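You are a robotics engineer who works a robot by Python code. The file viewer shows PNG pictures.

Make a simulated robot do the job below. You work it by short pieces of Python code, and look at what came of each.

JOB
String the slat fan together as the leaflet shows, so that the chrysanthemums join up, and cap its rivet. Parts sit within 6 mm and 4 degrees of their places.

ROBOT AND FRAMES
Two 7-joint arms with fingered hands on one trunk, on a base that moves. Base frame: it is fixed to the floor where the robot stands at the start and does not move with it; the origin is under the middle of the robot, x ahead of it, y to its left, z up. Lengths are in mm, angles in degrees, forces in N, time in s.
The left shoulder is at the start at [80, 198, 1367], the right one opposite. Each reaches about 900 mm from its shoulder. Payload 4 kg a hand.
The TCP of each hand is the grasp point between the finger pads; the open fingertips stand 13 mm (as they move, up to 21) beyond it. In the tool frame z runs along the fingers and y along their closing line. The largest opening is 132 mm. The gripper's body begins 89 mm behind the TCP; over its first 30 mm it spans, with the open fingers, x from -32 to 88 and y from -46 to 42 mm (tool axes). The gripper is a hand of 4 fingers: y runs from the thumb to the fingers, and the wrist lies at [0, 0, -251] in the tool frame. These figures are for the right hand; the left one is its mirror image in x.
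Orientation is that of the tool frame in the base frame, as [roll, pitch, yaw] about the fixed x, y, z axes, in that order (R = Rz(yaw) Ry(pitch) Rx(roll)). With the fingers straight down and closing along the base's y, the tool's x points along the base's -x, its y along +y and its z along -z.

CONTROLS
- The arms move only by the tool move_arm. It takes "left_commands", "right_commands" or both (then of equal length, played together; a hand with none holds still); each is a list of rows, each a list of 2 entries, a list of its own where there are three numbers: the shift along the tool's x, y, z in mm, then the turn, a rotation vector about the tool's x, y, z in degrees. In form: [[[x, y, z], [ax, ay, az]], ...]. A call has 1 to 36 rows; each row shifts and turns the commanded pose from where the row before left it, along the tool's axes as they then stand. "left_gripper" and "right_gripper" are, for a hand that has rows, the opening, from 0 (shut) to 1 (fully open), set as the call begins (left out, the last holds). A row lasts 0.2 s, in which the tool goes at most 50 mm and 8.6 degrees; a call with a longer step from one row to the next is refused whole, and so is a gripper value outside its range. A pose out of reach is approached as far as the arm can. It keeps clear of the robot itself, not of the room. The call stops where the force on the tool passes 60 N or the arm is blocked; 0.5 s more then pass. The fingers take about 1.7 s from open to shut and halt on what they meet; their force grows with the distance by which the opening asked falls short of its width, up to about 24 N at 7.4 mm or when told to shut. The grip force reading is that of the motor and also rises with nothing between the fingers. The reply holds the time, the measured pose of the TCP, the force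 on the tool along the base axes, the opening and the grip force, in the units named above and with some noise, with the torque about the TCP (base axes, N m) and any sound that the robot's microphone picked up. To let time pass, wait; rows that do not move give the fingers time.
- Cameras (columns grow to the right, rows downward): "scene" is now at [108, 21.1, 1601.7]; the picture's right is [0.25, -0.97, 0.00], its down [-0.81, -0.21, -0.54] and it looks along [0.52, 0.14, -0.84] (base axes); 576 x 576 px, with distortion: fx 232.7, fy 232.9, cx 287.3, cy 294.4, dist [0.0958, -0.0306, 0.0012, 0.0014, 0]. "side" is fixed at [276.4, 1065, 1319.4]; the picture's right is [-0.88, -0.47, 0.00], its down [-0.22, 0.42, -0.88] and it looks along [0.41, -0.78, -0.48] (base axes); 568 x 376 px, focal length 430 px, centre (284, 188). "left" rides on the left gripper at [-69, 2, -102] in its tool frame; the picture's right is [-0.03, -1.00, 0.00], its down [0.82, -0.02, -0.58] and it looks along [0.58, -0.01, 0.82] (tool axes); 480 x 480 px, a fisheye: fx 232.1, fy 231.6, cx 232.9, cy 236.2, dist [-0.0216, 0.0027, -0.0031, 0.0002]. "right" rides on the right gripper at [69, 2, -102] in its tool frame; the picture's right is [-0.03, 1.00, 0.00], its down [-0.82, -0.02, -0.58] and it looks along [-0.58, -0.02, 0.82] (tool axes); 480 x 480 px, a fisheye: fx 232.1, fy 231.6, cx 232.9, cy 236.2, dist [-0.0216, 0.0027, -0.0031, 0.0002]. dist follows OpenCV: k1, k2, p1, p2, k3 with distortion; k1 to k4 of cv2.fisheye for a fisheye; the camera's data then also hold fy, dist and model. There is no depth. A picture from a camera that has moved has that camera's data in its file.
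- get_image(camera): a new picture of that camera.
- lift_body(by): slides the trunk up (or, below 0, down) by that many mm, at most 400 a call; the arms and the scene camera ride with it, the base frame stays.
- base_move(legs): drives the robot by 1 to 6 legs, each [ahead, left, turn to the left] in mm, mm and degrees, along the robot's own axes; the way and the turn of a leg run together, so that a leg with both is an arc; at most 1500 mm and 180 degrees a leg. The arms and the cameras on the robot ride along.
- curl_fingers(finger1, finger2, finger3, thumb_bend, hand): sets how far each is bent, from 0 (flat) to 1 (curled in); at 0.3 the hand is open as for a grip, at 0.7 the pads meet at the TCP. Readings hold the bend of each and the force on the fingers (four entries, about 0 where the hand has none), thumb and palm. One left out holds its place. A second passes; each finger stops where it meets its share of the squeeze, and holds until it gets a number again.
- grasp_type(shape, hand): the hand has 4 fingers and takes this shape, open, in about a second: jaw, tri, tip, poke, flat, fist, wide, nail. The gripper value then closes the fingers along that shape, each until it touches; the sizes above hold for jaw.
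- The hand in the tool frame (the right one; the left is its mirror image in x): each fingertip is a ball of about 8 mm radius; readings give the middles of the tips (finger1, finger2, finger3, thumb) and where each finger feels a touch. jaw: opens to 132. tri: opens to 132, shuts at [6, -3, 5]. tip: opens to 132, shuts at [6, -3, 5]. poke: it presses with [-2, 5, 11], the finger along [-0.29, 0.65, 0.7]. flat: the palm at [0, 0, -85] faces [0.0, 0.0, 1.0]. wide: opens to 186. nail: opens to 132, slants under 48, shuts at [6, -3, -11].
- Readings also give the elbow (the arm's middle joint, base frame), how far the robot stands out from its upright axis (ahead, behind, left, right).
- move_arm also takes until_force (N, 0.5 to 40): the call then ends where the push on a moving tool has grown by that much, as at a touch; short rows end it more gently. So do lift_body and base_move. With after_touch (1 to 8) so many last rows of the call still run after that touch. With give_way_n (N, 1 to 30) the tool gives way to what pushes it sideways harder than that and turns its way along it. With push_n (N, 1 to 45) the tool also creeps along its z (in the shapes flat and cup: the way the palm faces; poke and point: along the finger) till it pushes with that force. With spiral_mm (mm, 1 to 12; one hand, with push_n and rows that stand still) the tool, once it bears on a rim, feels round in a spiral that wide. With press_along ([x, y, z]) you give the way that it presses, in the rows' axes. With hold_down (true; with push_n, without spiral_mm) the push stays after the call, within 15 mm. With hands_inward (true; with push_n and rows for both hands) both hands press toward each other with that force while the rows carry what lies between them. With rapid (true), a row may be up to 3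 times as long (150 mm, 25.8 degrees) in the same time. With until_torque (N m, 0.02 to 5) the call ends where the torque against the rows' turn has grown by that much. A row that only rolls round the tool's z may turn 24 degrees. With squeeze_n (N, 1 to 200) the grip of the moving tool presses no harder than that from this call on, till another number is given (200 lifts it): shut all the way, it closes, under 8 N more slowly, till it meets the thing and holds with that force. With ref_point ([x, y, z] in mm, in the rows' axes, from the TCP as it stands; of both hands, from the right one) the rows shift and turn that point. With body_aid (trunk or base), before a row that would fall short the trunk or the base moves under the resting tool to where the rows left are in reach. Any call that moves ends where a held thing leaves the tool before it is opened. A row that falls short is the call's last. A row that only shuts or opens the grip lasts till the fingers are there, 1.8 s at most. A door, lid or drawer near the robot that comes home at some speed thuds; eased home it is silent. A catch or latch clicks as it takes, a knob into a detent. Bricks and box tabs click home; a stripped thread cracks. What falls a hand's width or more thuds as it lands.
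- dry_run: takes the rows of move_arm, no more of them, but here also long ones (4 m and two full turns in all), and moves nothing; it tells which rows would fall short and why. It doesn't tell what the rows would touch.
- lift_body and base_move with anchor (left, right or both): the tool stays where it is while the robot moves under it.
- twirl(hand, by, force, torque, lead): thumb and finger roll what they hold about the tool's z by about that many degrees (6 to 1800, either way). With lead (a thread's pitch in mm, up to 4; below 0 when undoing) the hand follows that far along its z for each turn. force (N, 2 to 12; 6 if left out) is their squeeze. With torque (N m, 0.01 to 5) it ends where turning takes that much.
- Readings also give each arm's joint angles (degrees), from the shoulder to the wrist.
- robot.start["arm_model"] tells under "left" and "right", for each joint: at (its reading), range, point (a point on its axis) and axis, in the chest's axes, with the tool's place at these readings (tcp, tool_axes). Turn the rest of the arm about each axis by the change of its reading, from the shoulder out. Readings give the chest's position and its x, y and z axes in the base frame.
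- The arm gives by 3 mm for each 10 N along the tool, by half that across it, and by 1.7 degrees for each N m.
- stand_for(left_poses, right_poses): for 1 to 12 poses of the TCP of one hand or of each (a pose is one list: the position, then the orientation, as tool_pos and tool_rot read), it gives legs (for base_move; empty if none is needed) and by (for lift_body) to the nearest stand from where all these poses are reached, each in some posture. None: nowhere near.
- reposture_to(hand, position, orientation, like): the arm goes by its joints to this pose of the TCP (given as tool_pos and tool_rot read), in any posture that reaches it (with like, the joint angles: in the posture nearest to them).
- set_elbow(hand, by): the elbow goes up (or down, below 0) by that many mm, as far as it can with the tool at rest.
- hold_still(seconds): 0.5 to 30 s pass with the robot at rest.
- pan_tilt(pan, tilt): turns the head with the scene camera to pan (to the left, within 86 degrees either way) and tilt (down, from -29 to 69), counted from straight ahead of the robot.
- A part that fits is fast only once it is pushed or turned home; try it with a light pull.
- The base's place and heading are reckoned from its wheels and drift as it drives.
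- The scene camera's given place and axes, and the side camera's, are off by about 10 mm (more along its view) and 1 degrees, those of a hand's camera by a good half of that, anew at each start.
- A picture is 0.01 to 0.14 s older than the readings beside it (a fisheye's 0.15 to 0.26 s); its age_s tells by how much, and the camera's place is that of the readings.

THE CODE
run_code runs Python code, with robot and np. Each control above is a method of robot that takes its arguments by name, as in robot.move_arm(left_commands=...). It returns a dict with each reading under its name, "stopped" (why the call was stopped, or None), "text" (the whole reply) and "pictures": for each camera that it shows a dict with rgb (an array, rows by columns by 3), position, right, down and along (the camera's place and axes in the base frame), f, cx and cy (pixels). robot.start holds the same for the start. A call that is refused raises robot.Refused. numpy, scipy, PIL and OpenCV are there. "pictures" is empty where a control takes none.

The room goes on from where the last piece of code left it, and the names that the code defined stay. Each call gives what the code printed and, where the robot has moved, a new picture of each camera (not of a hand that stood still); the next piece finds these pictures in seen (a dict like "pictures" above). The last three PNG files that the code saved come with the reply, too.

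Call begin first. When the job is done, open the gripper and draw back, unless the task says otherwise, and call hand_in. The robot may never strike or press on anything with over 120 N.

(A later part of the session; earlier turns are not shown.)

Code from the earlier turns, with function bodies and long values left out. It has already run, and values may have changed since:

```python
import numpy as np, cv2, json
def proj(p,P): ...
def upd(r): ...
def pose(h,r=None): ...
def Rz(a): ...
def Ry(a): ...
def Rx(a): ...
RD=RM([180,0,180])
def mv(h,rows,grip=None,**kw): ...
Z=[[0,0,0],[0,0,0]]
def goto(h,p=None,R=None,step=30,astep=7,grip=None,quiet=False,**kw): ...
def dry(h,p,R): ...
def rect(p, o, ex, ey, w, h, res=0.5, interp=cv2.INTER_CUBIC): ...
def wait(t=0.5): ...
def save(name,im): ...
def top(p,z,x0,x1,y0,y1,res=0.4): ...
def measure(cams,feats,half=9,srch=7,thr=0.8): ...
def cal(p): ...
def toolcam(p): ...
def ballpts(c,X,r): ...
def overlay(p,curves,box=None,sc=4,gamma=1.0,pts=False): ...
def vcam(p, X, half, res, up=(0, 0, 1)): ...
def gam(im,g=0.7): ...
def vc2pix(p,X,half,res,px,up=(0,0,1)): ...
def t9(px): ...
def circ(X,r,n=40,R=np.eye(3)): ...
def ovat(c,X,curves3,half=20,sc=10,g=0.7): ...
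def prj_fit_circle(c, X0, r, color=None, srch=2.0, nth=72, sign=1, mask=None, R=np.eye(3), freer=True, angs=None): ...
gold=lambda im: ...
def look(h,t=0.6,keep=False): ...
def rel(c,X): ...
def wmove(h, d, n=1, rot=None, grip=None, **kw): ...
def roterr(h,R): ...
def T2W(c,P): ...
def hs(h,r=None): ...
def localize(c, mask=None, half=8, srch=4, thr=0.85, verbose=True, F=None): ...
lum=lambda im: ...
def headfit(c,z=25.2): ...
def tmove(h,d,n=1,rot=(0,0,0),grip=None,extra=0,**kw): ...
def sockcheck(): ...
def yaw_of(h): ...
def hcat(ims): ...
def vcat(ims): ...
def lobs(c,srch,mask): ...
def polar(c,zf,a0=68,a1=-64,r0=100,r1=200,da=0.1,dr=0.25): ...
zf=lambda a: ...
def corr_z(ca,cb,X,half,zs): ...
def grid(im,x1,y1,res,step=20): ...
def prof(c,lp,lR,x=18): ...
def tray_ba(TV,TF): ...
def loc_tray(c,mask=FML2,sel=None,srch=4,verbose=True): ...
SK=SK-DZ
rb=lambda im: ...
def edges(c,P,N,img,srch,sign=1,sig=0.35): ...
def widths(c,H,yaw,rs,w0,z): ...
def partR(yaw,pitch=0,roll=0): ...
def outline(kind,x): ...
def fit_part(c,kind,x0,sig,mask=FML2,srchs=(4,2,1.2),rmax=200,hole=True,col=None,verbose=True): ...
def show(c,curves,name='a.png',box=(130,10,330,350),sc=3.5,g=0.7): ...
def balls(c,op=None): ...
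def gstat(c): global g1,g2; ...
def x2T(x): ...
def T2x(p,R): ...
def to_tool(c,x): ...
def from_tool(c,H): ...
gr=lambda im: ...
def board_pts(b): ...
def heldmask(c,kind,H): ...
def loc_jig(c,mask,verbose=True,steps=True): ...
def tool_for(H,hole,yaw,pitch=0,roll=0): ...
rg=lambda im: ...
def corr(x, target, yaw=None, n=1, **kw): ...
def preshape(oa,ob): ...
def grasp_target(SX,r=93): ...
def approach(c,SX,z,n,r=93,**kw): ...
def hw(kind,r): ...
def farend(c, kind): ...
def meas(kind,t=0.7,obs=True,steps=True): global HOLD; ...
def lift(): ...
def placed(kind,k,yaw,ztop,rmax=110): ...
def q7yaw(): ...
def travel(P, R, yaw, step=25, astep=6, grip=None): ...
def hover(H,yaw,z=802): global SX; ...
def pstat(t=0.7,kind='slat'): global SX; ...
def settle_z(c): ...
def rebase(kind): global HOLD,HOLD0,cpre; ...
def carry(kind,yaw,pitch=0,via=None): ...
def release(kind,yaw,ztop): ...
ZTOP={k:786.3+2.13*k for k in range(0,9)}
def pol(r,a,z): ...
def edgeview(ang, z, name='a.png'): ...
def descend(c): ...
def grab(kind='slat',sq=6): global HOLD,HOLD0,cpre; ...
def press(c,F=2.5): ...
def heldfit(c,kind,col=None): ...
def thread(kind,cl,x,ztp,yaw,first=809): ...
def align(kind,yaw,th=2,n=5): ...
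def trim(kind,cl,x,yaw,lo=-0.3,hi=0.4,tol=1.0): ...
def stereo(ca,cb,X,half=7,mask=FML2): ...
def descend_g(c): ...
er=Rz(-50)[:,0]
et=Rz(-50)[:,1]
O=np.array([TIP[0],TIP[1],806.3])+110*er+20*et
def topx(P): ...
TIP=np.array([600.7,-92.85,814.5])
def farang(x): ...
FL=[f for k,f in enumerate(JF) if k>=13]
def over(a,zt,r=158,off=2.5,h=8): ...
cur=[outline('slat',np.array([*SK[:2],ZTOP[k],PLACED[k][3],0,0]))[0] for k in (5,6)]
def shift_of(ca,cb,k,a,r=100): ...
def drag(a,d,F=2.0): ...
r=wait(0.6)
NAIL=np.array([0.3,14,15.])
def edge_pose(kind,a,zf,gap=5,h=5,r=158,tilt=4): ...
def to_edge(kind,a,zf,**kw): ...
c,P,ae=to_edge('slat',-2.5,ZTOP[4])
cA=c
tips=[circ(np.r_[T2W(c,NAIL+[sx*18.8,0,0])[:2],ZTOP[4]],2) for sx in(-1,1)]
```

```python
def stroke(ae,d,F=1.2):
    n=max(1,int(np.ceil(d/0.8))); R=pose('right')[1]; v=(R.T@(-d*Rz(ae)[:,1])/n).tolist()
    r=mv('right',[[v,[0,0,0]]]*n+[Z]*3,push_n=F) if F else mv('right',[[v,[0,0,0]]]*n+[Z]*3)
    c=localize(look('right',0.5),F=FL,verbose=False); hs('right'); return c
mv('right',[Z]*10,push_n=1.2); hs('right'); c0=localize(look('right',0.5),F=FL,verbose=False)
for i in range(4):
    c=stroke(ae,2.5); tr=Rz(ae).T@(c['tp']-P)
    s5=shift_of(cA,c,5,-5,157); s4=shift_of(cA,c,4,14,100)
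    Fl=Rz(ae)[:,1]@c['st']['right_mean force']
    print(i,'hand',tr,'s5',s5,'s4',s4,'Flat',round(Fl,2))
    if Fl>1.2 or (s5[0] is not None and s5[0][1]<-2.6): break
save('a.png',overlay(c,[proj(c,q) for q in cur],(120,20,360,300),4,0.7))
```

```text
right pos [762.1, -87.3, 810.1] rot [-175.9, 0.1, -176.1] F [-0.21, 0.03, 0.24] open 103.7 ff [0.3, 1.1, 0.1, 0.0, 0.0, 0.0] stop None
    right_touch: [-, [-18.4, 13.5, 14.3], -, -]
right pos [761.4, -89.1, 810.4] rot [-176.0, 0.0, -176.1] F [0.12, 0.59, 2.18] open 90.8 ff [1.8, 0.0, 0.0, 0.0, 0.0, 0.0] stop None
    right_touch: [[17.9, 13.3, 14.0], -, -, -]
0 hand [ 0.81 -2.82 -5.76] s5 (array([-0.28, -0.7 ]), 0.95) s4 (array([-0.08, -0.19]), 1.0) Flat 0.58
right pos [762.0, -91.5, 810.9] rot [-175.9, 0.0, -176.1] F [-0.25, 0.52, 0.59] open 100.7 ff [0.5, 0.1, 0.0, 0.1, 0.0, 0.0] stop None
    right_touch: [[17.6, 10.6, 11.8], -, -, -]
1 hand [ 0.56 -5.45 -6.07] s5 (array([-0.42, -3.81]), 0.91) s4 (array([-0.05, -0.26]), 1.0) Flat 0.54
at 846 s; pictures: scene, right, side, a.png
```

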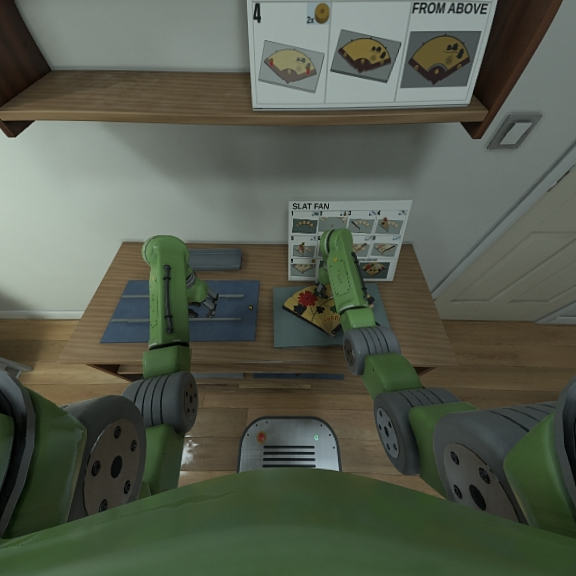

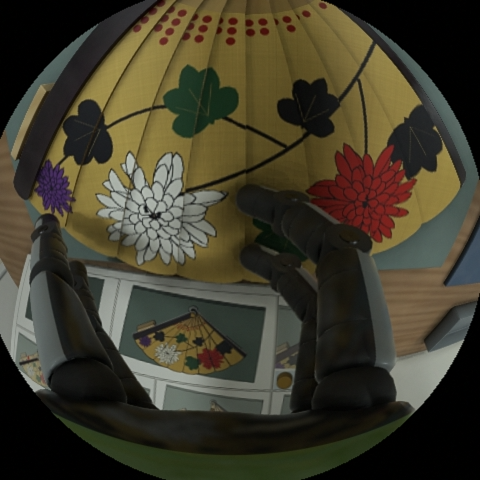

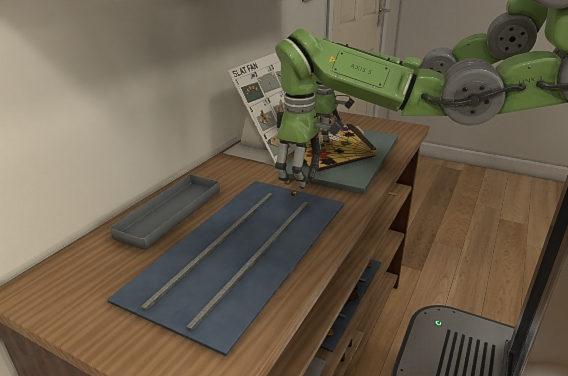

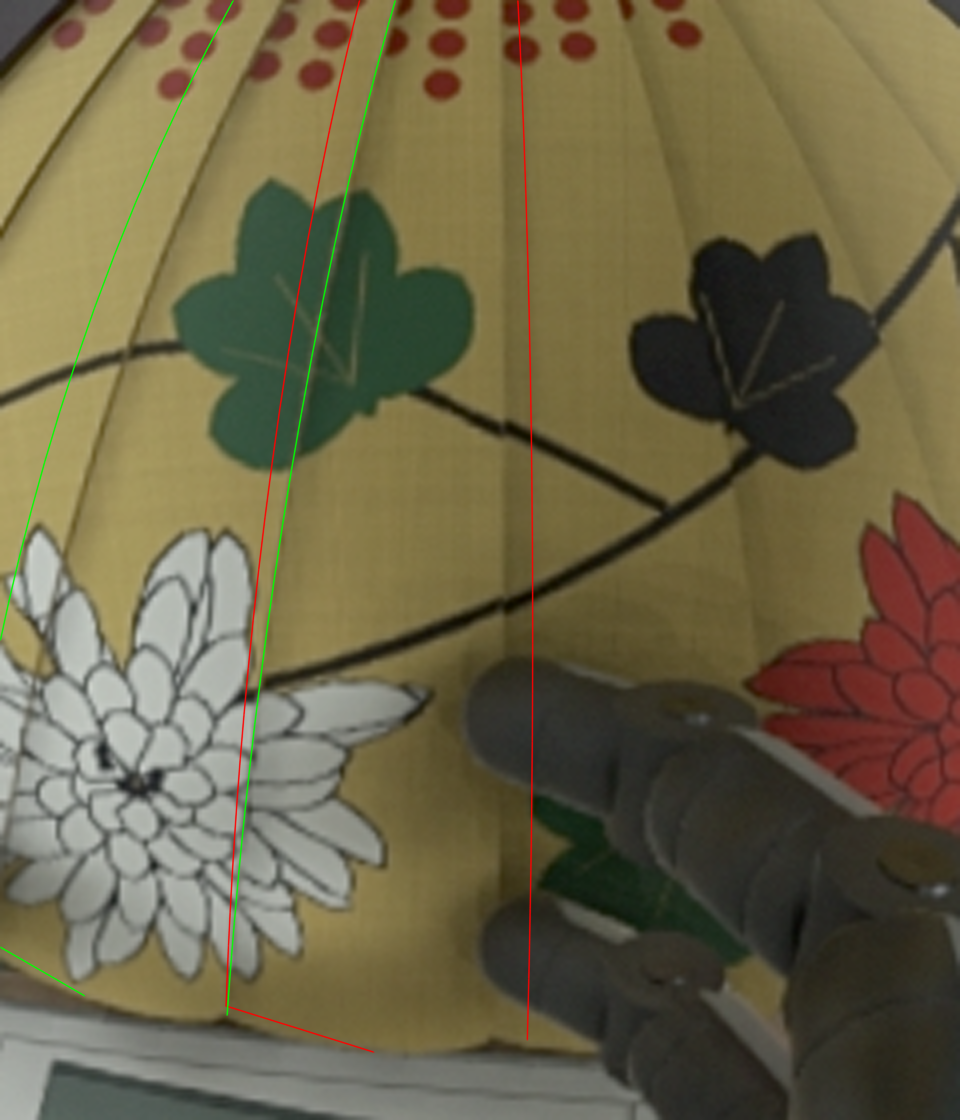

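```python
def lift_off(ae):
    wmove('right',2*Rz(ae)[:,1]+[0,0,8],3)
def nudge(k,kind,a,zf,want,patch_ra,gap=4.5,F=1.2,nmax=5):
    global cA,P,ae
    c,P,ae=to_edge(kind,a,zf,gap=gap,h=5); cA=c
    mv('right',[Z]*12,push_n=F); hs('right'); last=0
    for i in range(nmax):
        c=stroke(ae,2.0 if i==0 else 1.5,F); tr=Rz(ae).T@(c['tp']-P)
        s=shift_of(cA,c,k,patch_ra[1],patch_ra[0]); Fl=Rz(ae)[:,1]@c['st']['right_mean force']
        da=None if s[0] is None else np.degrees(s[0][1]/patch_ra[0])
        print(i,'hand',tr,'shift',s,'deg',da,'Flat',round(Fl,2))
        if Fl>1.2 or da is None or da<-want or (da<-0.25 and abs(da-last)<0.08): break
        last=da
    lift_off(ae); c=localize(look('right',0.6),F=FL,verbose=False)
    save('a.png',overlay(c,[],(100,0,380,290),3.5,0.7)); return c
lift_off(ae)
c=nudge(4,'slat',10.05,ZTOP[3],0.6,(110,11))
```

```text
loc n 13 d [-1.04  0.83 -0.15 -0.05  0.01  0.04] med 0.09162276134162539
err [-0.83 -1.35 -0.58] tips z [np.float64(798.7), np.float64(799.5), np.float64(821.1), np.float64(823.6)]
right pos [755.0, -55.0, 808.1] rot [-176.1, 0.1, -163.2] F [-0.06, -0.14, 0.06] open 98.1 ff [0.3, 0.1, 0.0, 0.0, 0.0, 0.0] stop None
    right_touch: [[18.1, 8.9, 11.8], -, -, -]
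right pos [756.0, -56.8, 808.0] rot [-176.1, 0.0, -163.3] F [-0.51, 0.28, 1.25] open 99.9 ff [1.7, 0.0, 0.0, 0.0, 0.1, 0.1] stop None
    right_touch: [[17.9, 9.9, 11.8], -, -, -]
0 hand [-0.66 -3.42 -6.06] shift (array([-0.23, -1.71]), 0.99) deg -0.8906889360670069 Flat 0.41
at 858 s; pictures: scene, right, side, a.png
```

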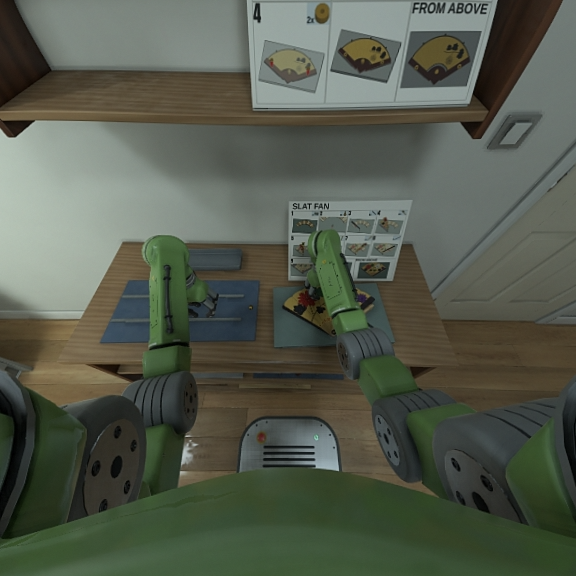

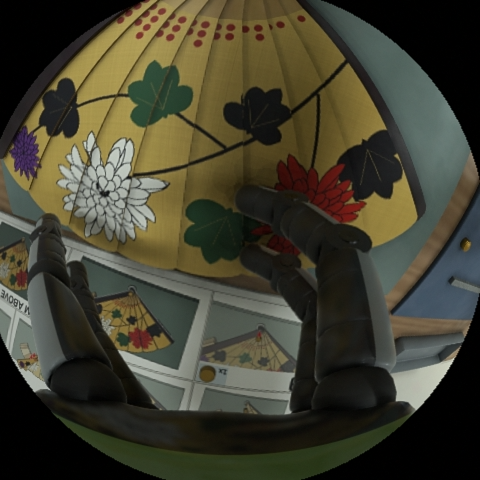

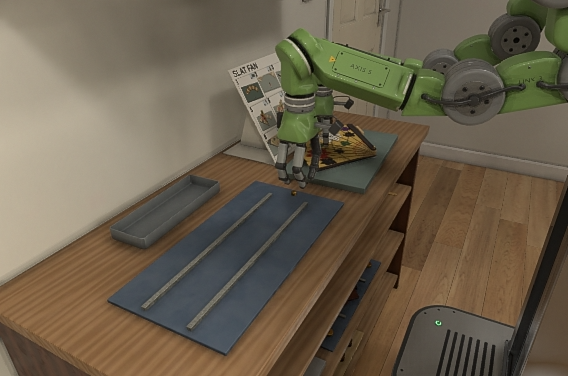

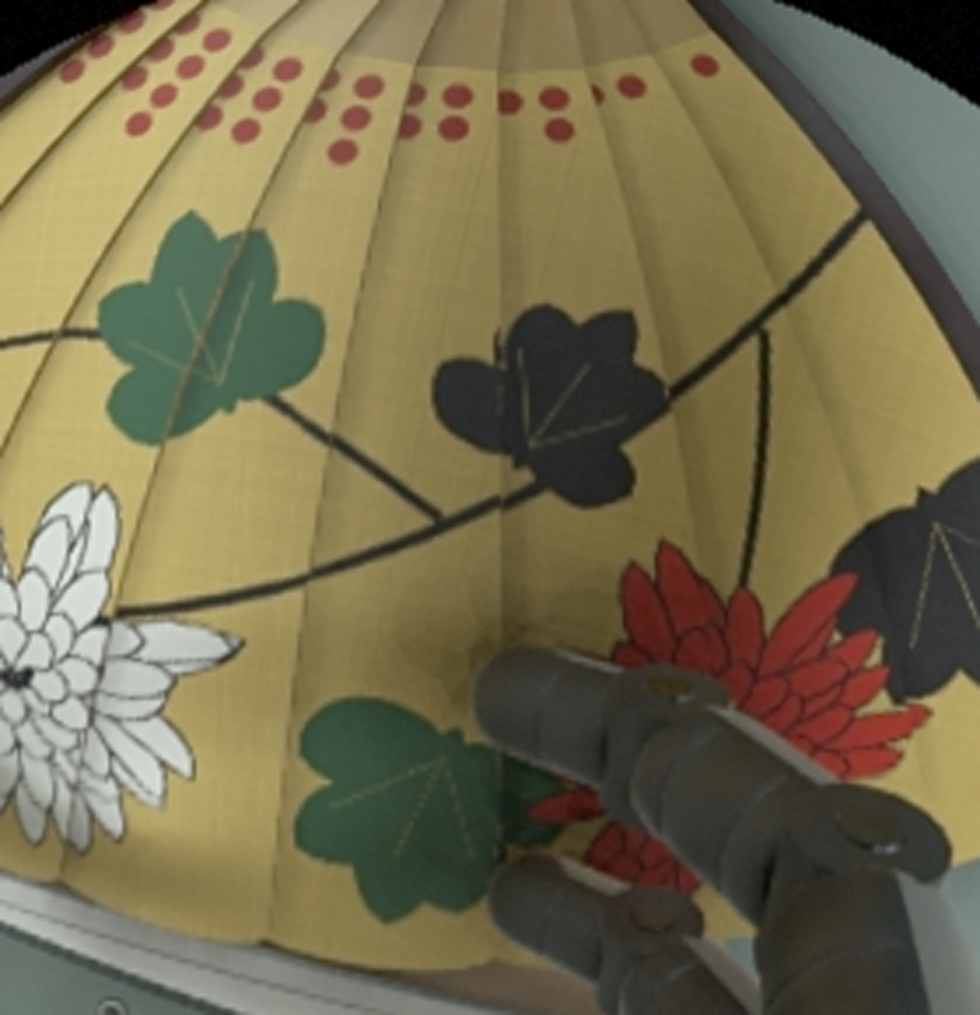

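```python
c=nudge(3,'slat',22.66,ZTOP[2],0.3,(103,23),gap=5.5); im1=overlay(c,[],(100,0,380,290),2.5,0.7)
c=nudge(1,'slat',49.36,ZTOP[0],0.8,(66,49.5),gap=5.0); im2=overlay(c,[],(100,0,380,290),2.5,0.7)
save('a.png',hcat([im1,im2]))
```

```text
loc n 7 d [ 0.11 -0.02  0.94 -0.01 -0.   -0.  ] med 0.10581474563285553
err [ 0.57  0.78 -0.06] tips z [np.float64(797.0), np.float64(798.1), np.float64(819.2), np.float64(819.7)]
right pos [742.5, -18.9, 805.9] rot [-176.1, 0.3, -150.5] F [-0.04, -0.22, 0.07] open 100.9 ff [0.0, 0.0, 0.0, 0.0, 0.0, 0.0] stop None
right pos [743.6, -21.5, 805.9] rot [-176.1, 0.3, -150.5] F [-0.14, 0.88, 2.02] open 99.9 ff [1.4, 0.3, 0.0, 0.1, 0.1, 0.0] stop None
    right_touch: [[20.8, 10.4, 13.2], [-17.5, 12.3, 14.5], -, -]
0 hand [ 0.02 -1.88 -6.35] shift (array([-0.34, -1.37]), 0.92) deg -0.762089494494396 Flat 0.84
loc fail 1
err [1.54 0.38 0.86] tips z [np.float64(794.9), np.float64(794.6), np.float64(815.5), np.float64(816.9)]
right pos [694.9, 37.4, 801.8] rot [-176.4, 0.0, -124.2] F [-0.05, -0.08, -0.03] open 101.6 ff [0.1, 0.0, 0.0, 0.0, 0.0, 0.0] stop None
loc fail 1
right pos [698.5, 37.5, 800.4] rot [-176.4, 0.0, -124.2] F [0.08, 0.3, 1.96] open 101.4 ff [1.1, 0.5, 0.0, 0.0, 0.0, 0.0] stop None
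    right_touch: [[18.8, 10.0, 12.9], [-18.1, 13.7, 14.1], -, -]
0 hand [ 2.92 -2.55 -6.84] shift (array([ 1.42, -0.07]), 0.93) deg -0.06076825099872368 Flat 0.1
loc fail 1
right pos [698.9, 36.9, 800.6] rot [-176.4, 0.0, -124.2] F [0.2, 0.06, 0.37] open 100.6 ff [0.0, 0.0, 0.0, 0.0, 0.1, 0.0] stop None
1 hand [ 2.65 -3.22 -6.64] shift (array([2.21, 0.27]), 0.95) deg 0.23439182528079133 Flat -0.13
loc fail 1
right pos [698.9, 35.6, 800.4] rot [-176.4, 0.0, -124.2] F [-0.38, 0.25, 1.4] open 101.8 ff [0.8, 0.7, 0.1, 0.0, 0.1, 0.0] stop None
    right_touch: [[17.8, 10.9, 13.3], [-18.2, 13.3, 14.0], -, -]
2 hand [ 1.58 -3.95 -6.84] shift (array([1.47, 0.33]), 0.93) deg 0.2864788975654116 Flat 0.45
loc fail 1
right pos [700.0, 34.9, 801.1] rot [-176.4, 0.0, -124.2] F [0.08, -0.08, 0.1] open 101.9 ff [0.2, 0.1, 0.0, 0.0, 0.0, 0.0] stop None
3 hand [ 1.61 -5.25 -6.14] shift (None, 0) deg None Flat -0.11
loc fail 1
at 886 s; pictures: scene, right, side, a.png
```

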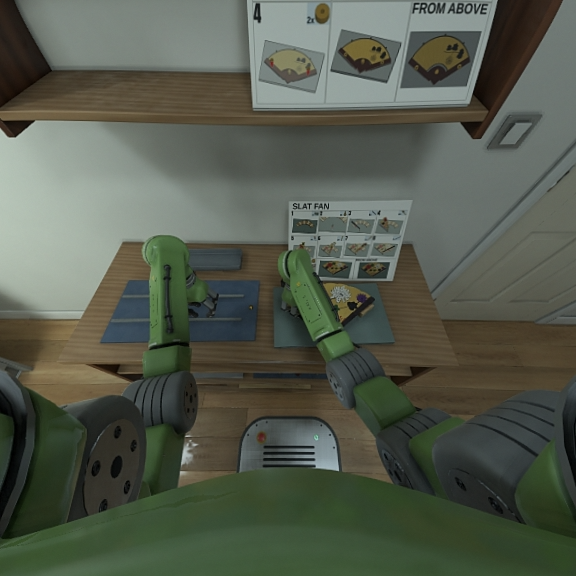

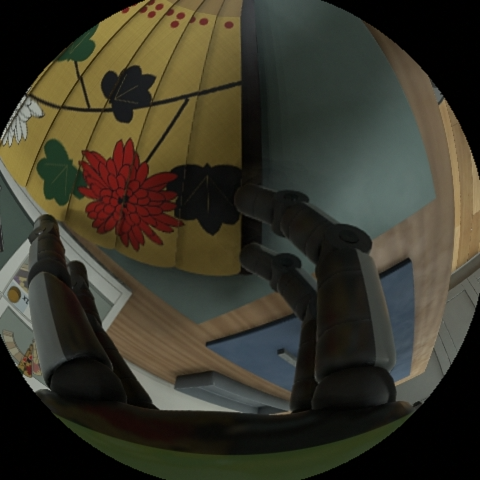

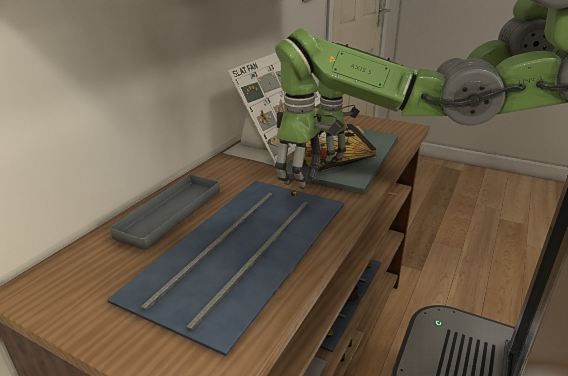

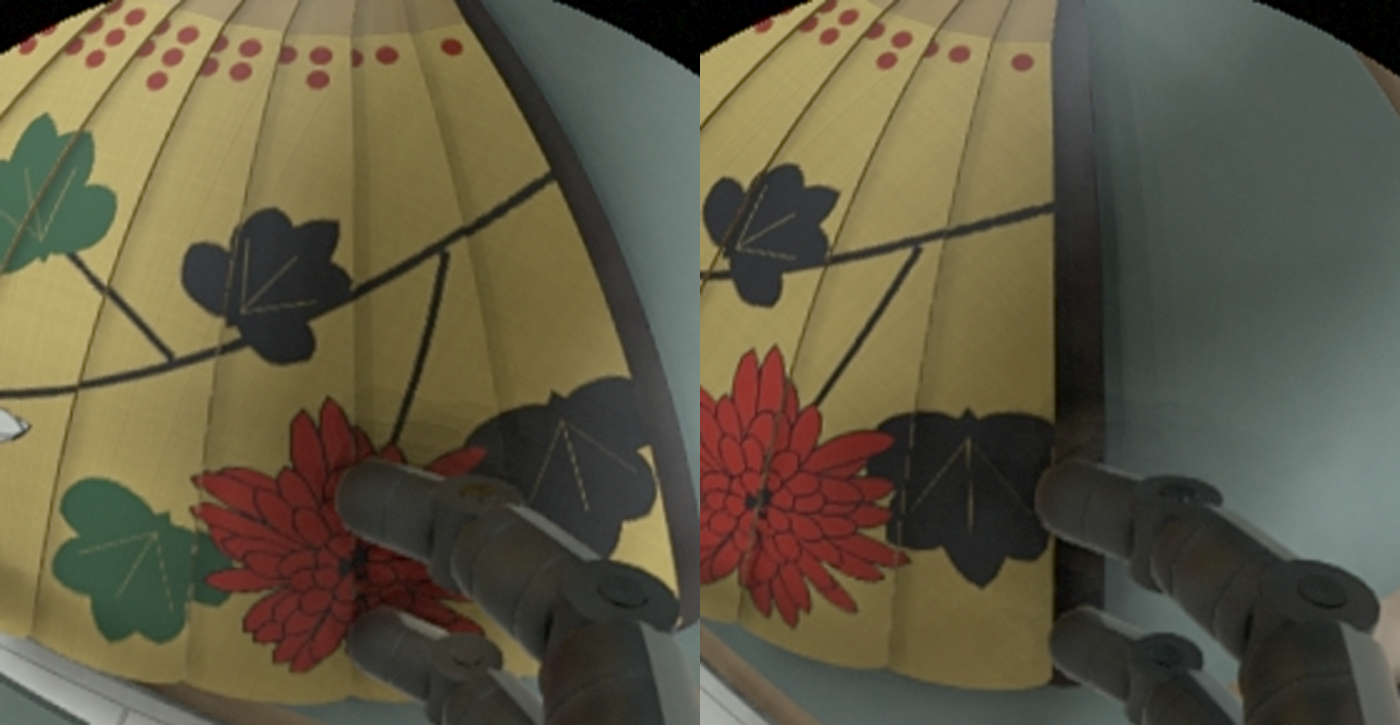

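```python
for k,a,r_ in((1,49.5,130),(1,50,140),(2,36,128),(2,37,145),(3,24,150),(3,23,103)):
    s=shift_of(cA,c,k,a,r_); print(k,a,r_,s, None if s[0] is None else (Rz(a)[:2,:2]@s[0]).round(2))
wmove('right',[0,0,40],3)
R4=Rz(25)@RD; P4=pol(150,25,868); goto('right',P4,R4,step=15)
c4=localize(look('right',0.8,True),F=FL)
im=gam(top(c4,788,590,830,-110,110,0.22)).copy()
def tpx(P,x1=830,y1=110,res=0.22): P=np.array(P); return np.c_[(y1-P[:,1])/res,(x1-P[:,0])/res]
save('a.png',overlay(c4,[proj(c4,outline(kd,np.array([*SK[:2],ZTOP[k],a,0,0]))[0]) for kd,k,a in(('guard',0,55.8),('slat',1,48.3))],(220,0,470,250),4,0.6))
```

```text
1 49.5 130 (array([ 1.1 , -1.78]), 1.0) [ 2.07 -0.32]
1 50 140 (array([ 1.08, -1.94]), 0.89) [ 2.18 -0.42]
2 36 128 (array([0.82, 0.22]), 0.99) [0.53 0.66]
2 37 145 (array([0.87, 0.2 ]), 0.99) [0.57 0.68]
3 24 150 (array([0.59, 0.84]), 0.96) [0.2  1.01]
3 23 103 (array([0.5 , 0.81]), 0.99) [0.14 0.94]
right t 888.3 pos [738.5, -26.6, 867.7] rot [179.9, -0.3, -155.2] F [-0.1, 0.7, 0.1] open 101.8 gf 0.0 stopped None
loc n 15 d [-0.06  0.85  0.85 -0.05 -0.02 -0.03] med 0.12254319316222961
at 889 s; pictures: scene, right, side, a.png
```

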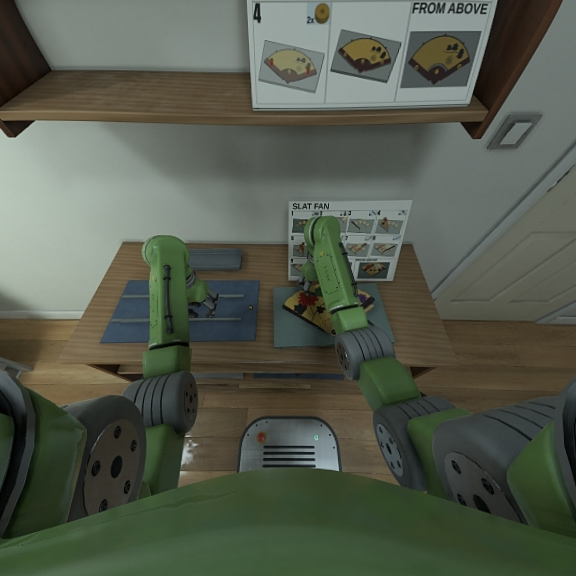

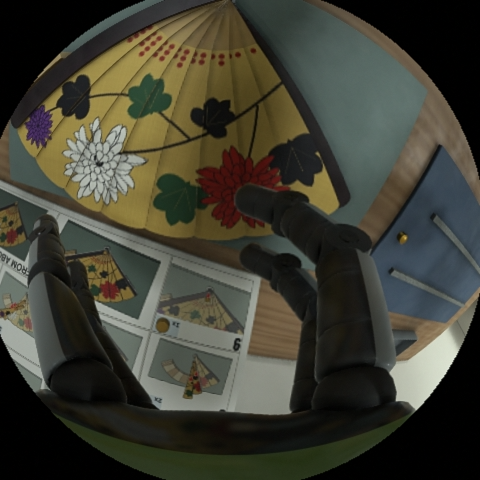

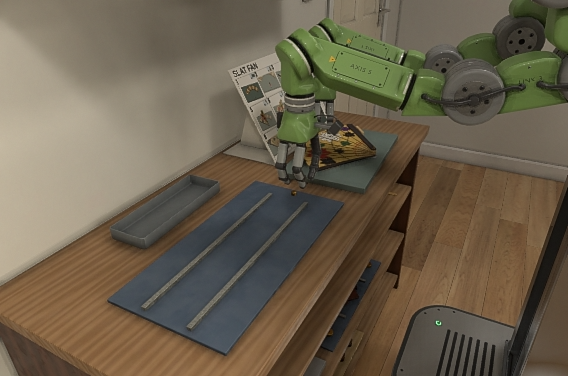

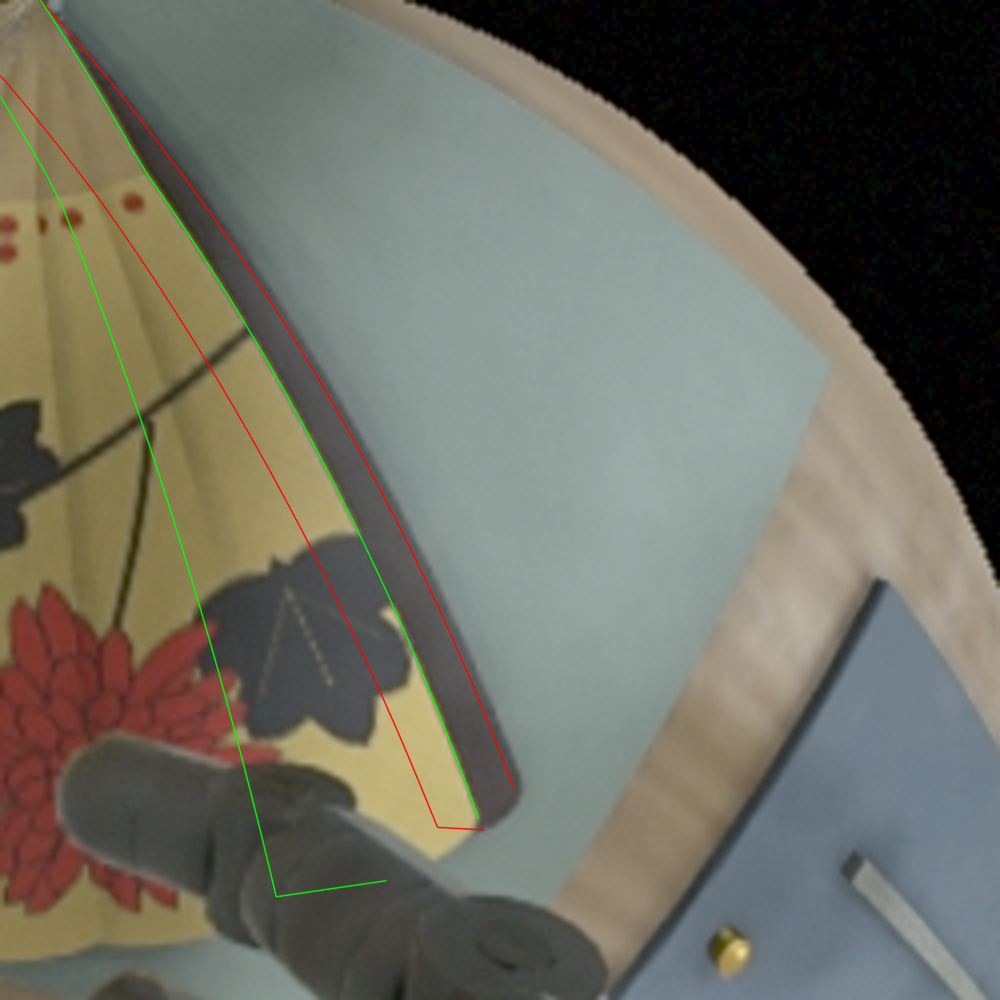

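```python
P,R,ae=edge_pose('guard',-49.05,ZTOP[8],gap=6,h=5)
print(dry('right',[P[0],P[1],850],R))
goto('right',[755,-110,860],RD,step=15)
goto('right',[P[0],P[1],850],R,step=15)
c,P,ae=to_edge('guard',-49.05,ZTOP[8],gap=6.5,h=5); cA=c
def gview(c):
    im=gam(rect(c,O-50*er,er,-et,160,45,0.14)).copy()
    for a,col in((-49.0,(255,0,0)),(-50.2,(0,255,0))):
        d=outline('guard',np.array([TIP[0],TIP[1],806.3,a,0,0]))[0]-(O-50*er)
        cv2.polylines(im,[(np.c_[d@er,-d@et]/0.14).round().astype(np.int32)],False,col,1)
    return im
save('a.png',gview(c))
```

```text
every row is in reach
right fingertips at the last pose, as now bent (base frame): [[704.0, -189.0, 843.0], [729.0, -215.0, 843.0], [646.0, -290.0, 865.0], [619.0, -266.0, 868.0]]
right t 890.8 pos [752.8, -111.1, 860.2] rot [179.8, 0.0, -179.6] F [0.2, 0.5, -0.4] open 101.8 gf 0.2 stopped None
right t 893.4 pos [707.2, -209.4, 849.3] rot [-176.3, 0.2, 131.6] F [-0.5, 0.0, 0.2] open 100.9 gf 0.2 stopped None
loc n 5 d [ 0.39 -0.74  0.32  0.01 -0.   -0.01] med 0.06913199537848413
err [ 1.1   0.36 -0.26] tips z [np.float64(810.3), np.float64(809.7), np.float64(832.4), np.float64(835.4)]
at 895 s; pictures: scene, right, side, a.png
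```

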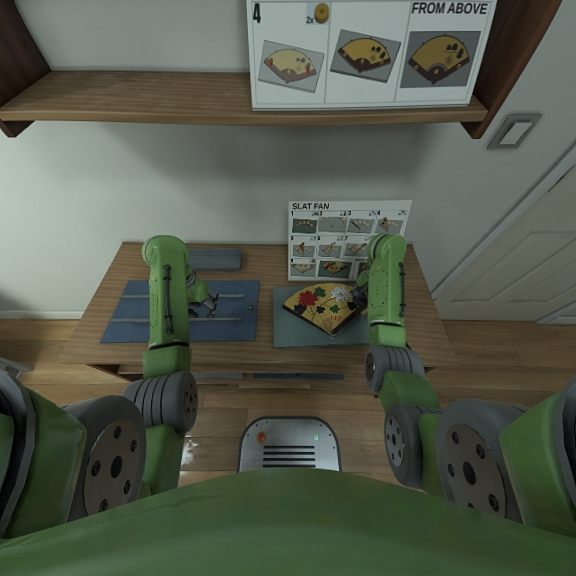

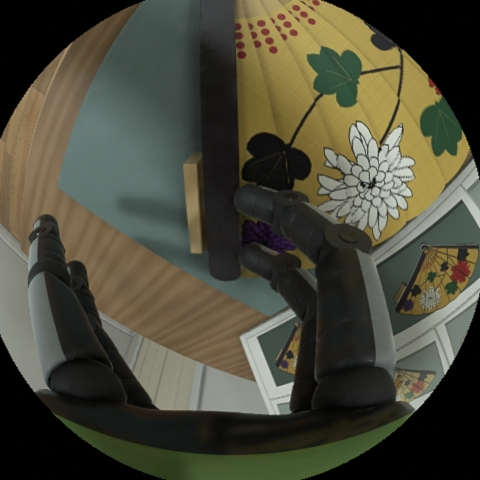

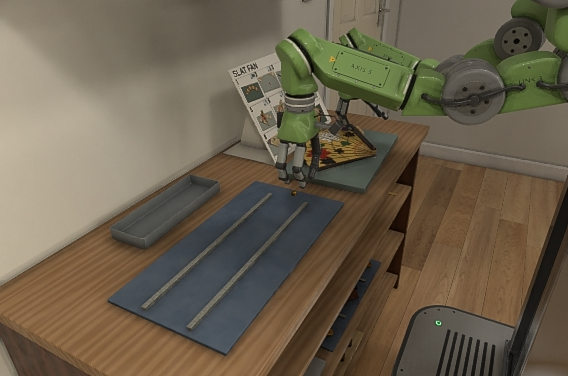

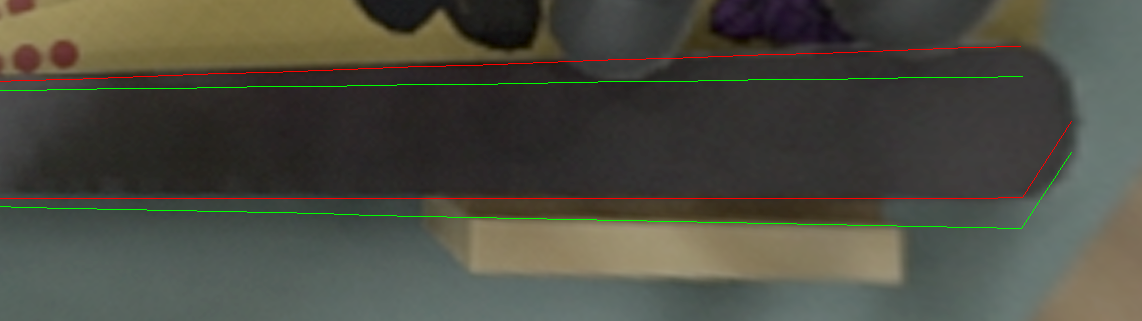

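```python
def gang(c):
    # angle of the guard's outer edge beyond the stop block
    t=np.arange(-16,-4,0.1); out=[]
    for r_ in (192,195,198,201):
        Q=np.r_[TIP[:2],806.3]+r_*er+t[:,None]*et; uv=proj(c,Q).astype(np.float32)
        v=cv2.remap(lum(c['rgb'].astype(np.float32)),uv[None,:,0],uv[None,:,1],cv2.INTER_CUBIC)[0]
        g=-np.gradient(cv2.GaussianBlur(v[None],(0,0),4)[0]); tt=t[np.argmax(g)]+float(hw('guard',r_)); out.append(-50+np.degrees(tt/r_))
    return round(float(np.median(out)),2)
print(gang(cA))
mv('right',[Z]*12,push_n=1.2); hs('right')
for i in range(6):
    c=stroke(ae,2.0 if i==0 else 1.5,1.2); Fl=Rz(ae)[:,1]@c['st']['right_mean force']; g=gang(c)
    print(i,'hand',Rz(ae).T@(c['tp']-P),'guard',g,'Flat',round(Fl,2))
    if Fl>1.2 or g<-49.95: break
lift_off(ae); c=localize(look('right',0.6),F=FL); print(gang(c)); save('a.png',gview(c))
```

```text
-49.1
right pos [707.8, -211.2, 819.0] rot [-175.8, -0.2, 131.8] F [0.27, 0.01, -0.23] open 102.0 ff [0.0, 0.0, 0.1, 0.1, 0.0, 0.0] stop None
right pos [704.9, -210.6, 818.6] rot [-175.9, -0.2, 131.7] F [0.52, 0.46, 1.46] open 102.0 ff [0.5, 0.9, 0.0, 0.0, 0.0, 0.1] stop None
    right_touch: [[17.0, 9.8, 12.8], [-20.5, 13.6, 14.2], -, -]
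0 hand [ 0.39 -1.96 -6.58] guard -49.79 Flat 0.69
right pos [705.4, -212.8, 817.6] rot [-175.9, -0.1, 131.7] F [0.14, -0.05, 0.05] open 102.0 ff [0.1, 0.1, 0.0, 0.0, 0.1, 0.1] stop None
1 hand [ 0.51 -3.14 -6.9 ] guard -50.35 Flat 0.07
loc n 5 d [-0.21 -0.61 -0.41 -0.    0.   -0.  ] med 0.07188319314710157
-50.36
at 903 s; pictures: scene, side, a.png
```

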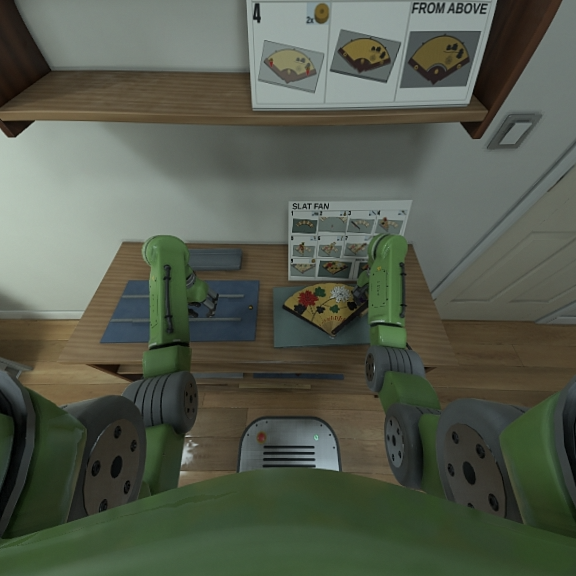

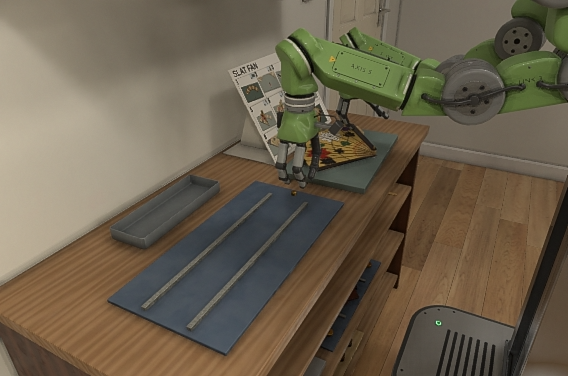

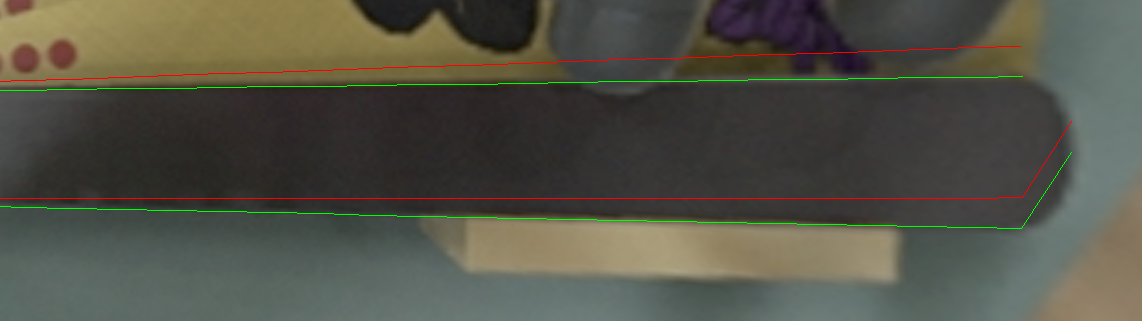

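```python
wmove('right',[0,0,40],3)
upd(robot.grasp_type(shape='jaw',hand='right'))
travel([620,480,900],Rz(180)@RD,180,step=30)
goto('right',[700,-60,880],RD,step=20); 
CAP=np.array([717.3,203.3,775.5])
print(dry('right',[760,203,830],RD))
goto('right',[770,203,870],RD,step=25); goto('right',[786,203,815],RD,step=12)
ca=look('right',0.8,True)
goto('right',[735,203,800],RD,step=10)
cb=look('right',0.8,True)
save('a.png',hcat([gam(vcam(q,CAP-[0,0,3],16,0.06,up=(1,0,0) if q is ca else (0,0,1))) for q in (ca,cb)]))
```

```text
left t 907.4 pos [622.7, 478.8, 901.9] rot [179.8, 0.2, -0.2] F [0.3, -0.6, 0.0] open 23.6 gf 0.1 stopped None
   q [31.5, -15.8, 82.6, 39.9, 51.1, -135.8, -71.0]
right t 910.0 pos [699.5, -59.8, 877.8] rot [-179.6, -0.1, -180.0] F [0.4, -0.4, -0.3] open 130.9 gf 0.1 stopped None
every row is in reach
right fingertips at the last pose, as now bent (base frame): [[742.0, 276.0, 828.0], [778.0, 277.0, 829.0], [779.0, 129.0, 828.0], [743.0, 129.0, 828.0]]
right t 912.8 pos [769.6, 202.9, 873.0] rot [179.7, 0.2, 179.9] F [-0.1, -0.1, 0.0] open 130.9 gf 0.1 stopped None
right t 913.9 pos [776.2, 203.8, 854.0] rot [179.8, 0.0, 179.9] F [0.2, 0.1, 0.9] open 130.9 gf 0.1 stopped None
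right t 916.7 pos [733.3, 202.9, 799.9] rot [179.8, 0.0, 179.9] F [-0.9, 1.3, 0.2] open 130.9 gf 0.1 stopped None
at 917 s; pictures: scene, right, left, side, a.png
```

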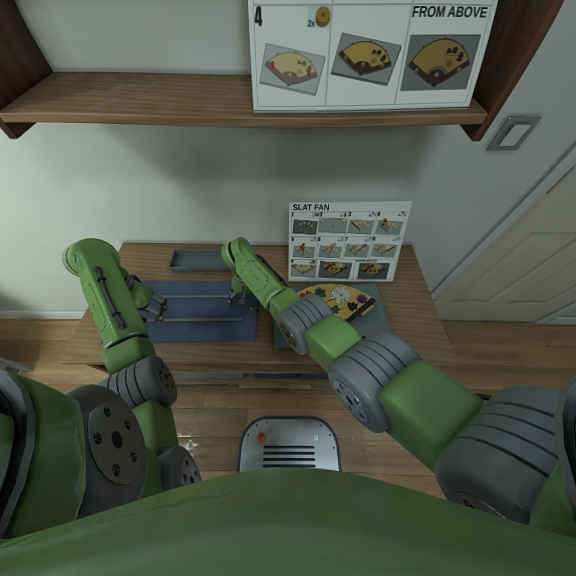

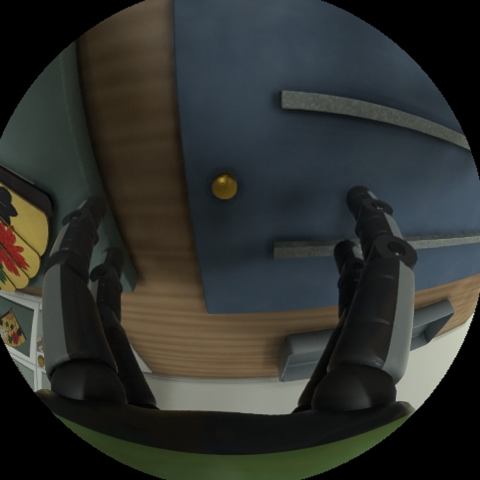

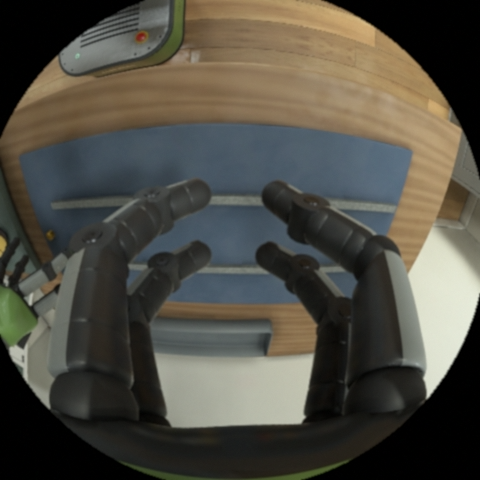

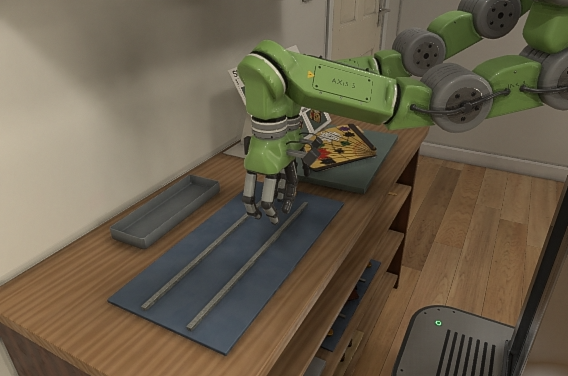

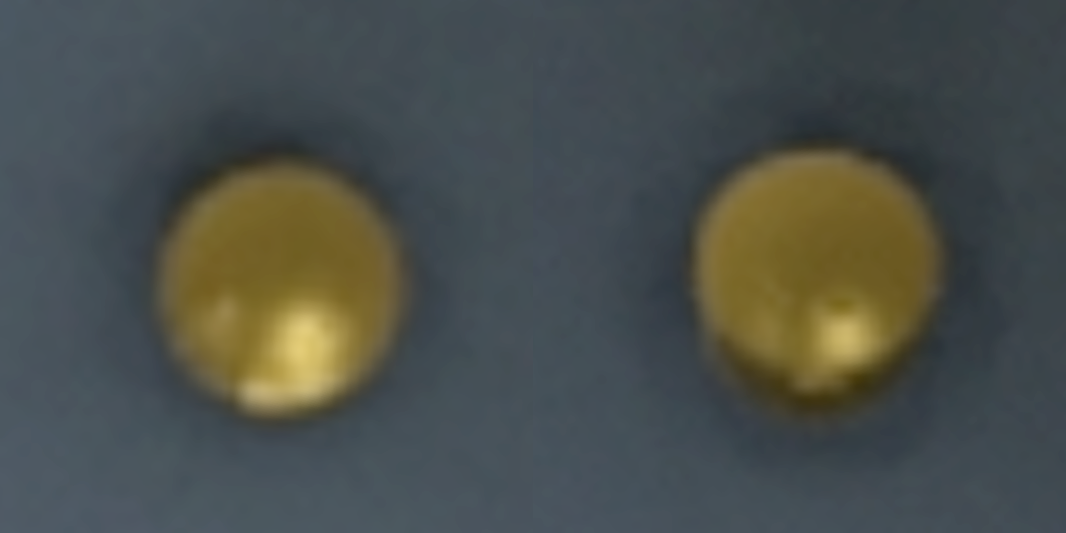

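```python
wmove('right',[0,0,45],3)
Rv=Rz(50)@Ry(-35)@RD; Pv=np.array([690,170,812.])
print(dry('right',Pv+[0,0,30],Rv))
goto('right',Pv+[0,0,30],Rv,step=15); goto('right',Pv,Rv,step=8)
cc=look('right',0.8,True); print(cc['position'], np.degrees(np.arcsin((cc['position'][2]-771)/np.linalg.norm(cc['position']-CAP))))
save('a.png',gam(vcam(cc,CAP-[0,0,3],16,0.04)))
```

```text
every row is in reach
right fingertips at the last pose, as now bent (base frame): [[627.0, 207.0, 829.0], [646.0, 230.0, 849.0], [759.0, 135.0, 850.0], [740.0, 113.0, 829.0]]
right t 920.8 pos [691.9, 169.9, 842.3] rot [-179.6, 34.9, -129.5] F [-0.1, 0.5, 0.4] open 130.9 gf 0.1 stopped None
right t 922.1 pos [685.6, 169.6, 815.5] rot [-179.2, 34.0, -130.3] F [1.5, 0.1, -0.4] open 130.9 gf 0.0 stopped None
[607.95  88.56 858.33] 29.230642208538775
at 923 s; pictures: scene, right, side, a.png
```

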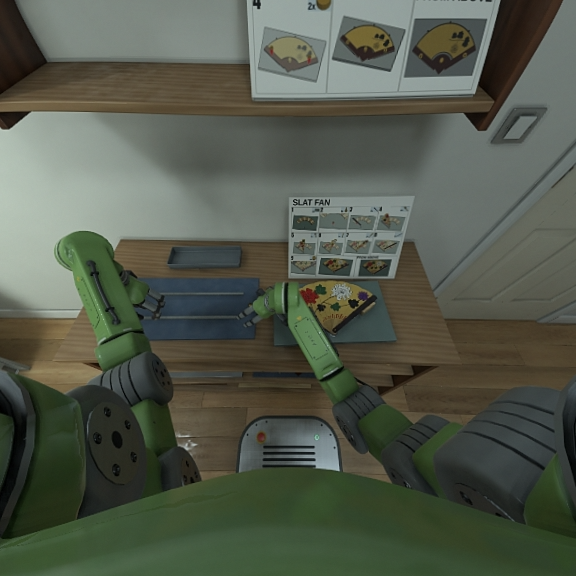

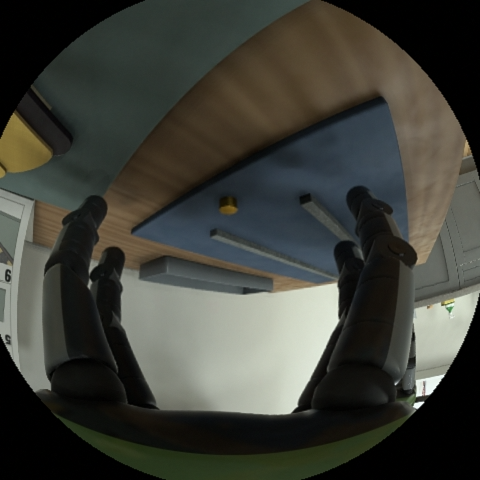

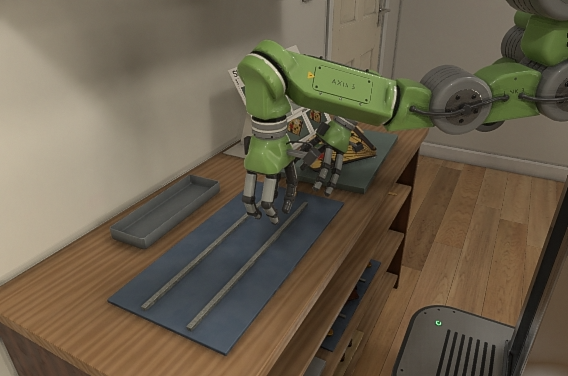

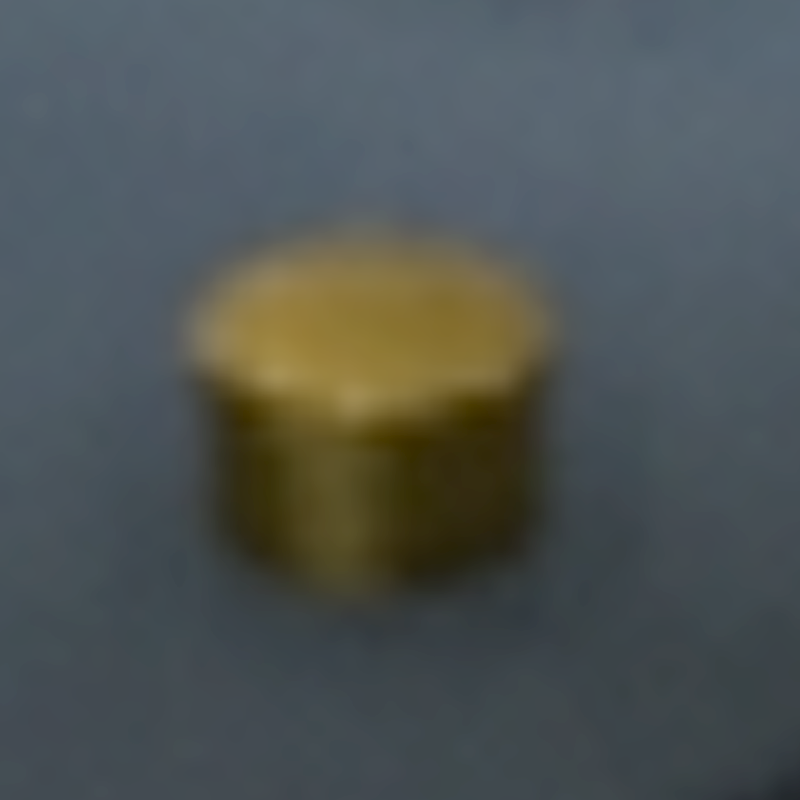

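```python
def rimfit(c,X0,r=7.2,angs=None,freer=True,srch=2.5):
    return prj_fit_circle(c,X0,r,gold,srch=srch,angs=angs,freer=freer)
def farangs(c,X,w=100):
    a=np.degrees(np.arctan2(*(X-c['position'])[[1,0]])); return np.arange(a-w,a+w+1,5)
for z in (775,776.5,778):
    print(z,[ (lambda o:(o[0][:2].round(2),round(o[1],2),o[2]))(rimfit(q,np.r_[CAP[:2],z],angs=farangs(q,CAP))) for q in (ca,cb,cc)])
wmove('right',[0,0,35],3)
goto('right',[735,203,840],RD,step=15)
r=upd(robot.grasp_type(shape='tip',hand='right')); r=mv('right',[Z]*9,22/132); r=wait(0.6); print(r['right_fingertips'],r['right_opening'],r['right_bend'])
goto('right',[735.3,203.3,800],RD,step=8)
c=look('right',0.8,True)
save('a.png',overlay(c,[],(130,110,330,290),5,0.7))
```

```text
775 [(array([716.2 , 202.47]), np.float64(6.93), 41), (array([716.58, 202.35]), np.float64(6.96), 41), (array([718.44, 205.78]), np.float64(6.68), 41)]
776.5 [(array([716.1, 202.5]), np.float64(6.85), 41), (array([715.9 , 202.41]), np.float64(6.89), 41), (array([716.44, 203.7 ]), np.float64(6.52), 41)]
778 [(array([716.03, 202.62]), np.float64(6.85), 41), (array([715.33, 202.48]), np.float64(6.81), 41), (array([714.97, 202.34]), np.float64(6.03), 41)]
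right t 926.2 pos [734.0, 204.4, 839.8] rot [179.8, 0.3, -180.0] F [-0.5, -0.2, 0.6] open 130.9 gf 0.1 stopped None
[[17.3, 19.3, 5.0], [-18.5, 19.4, 5.5], [-18.2, -19.2, 5.4], [18.1, -18.9, 5.2]] 22.0 [0.63, 0.63, 0.63, 0.64]
right t 933.2 pos [735.9, 203.2, 796.7] rot [179.8, -0.3, 180.0] F [0.4, -0.4, 0.1] open 22.0 gf 0.1 stopped None
at 934 s; pictures: scene, right, side, a.png
```

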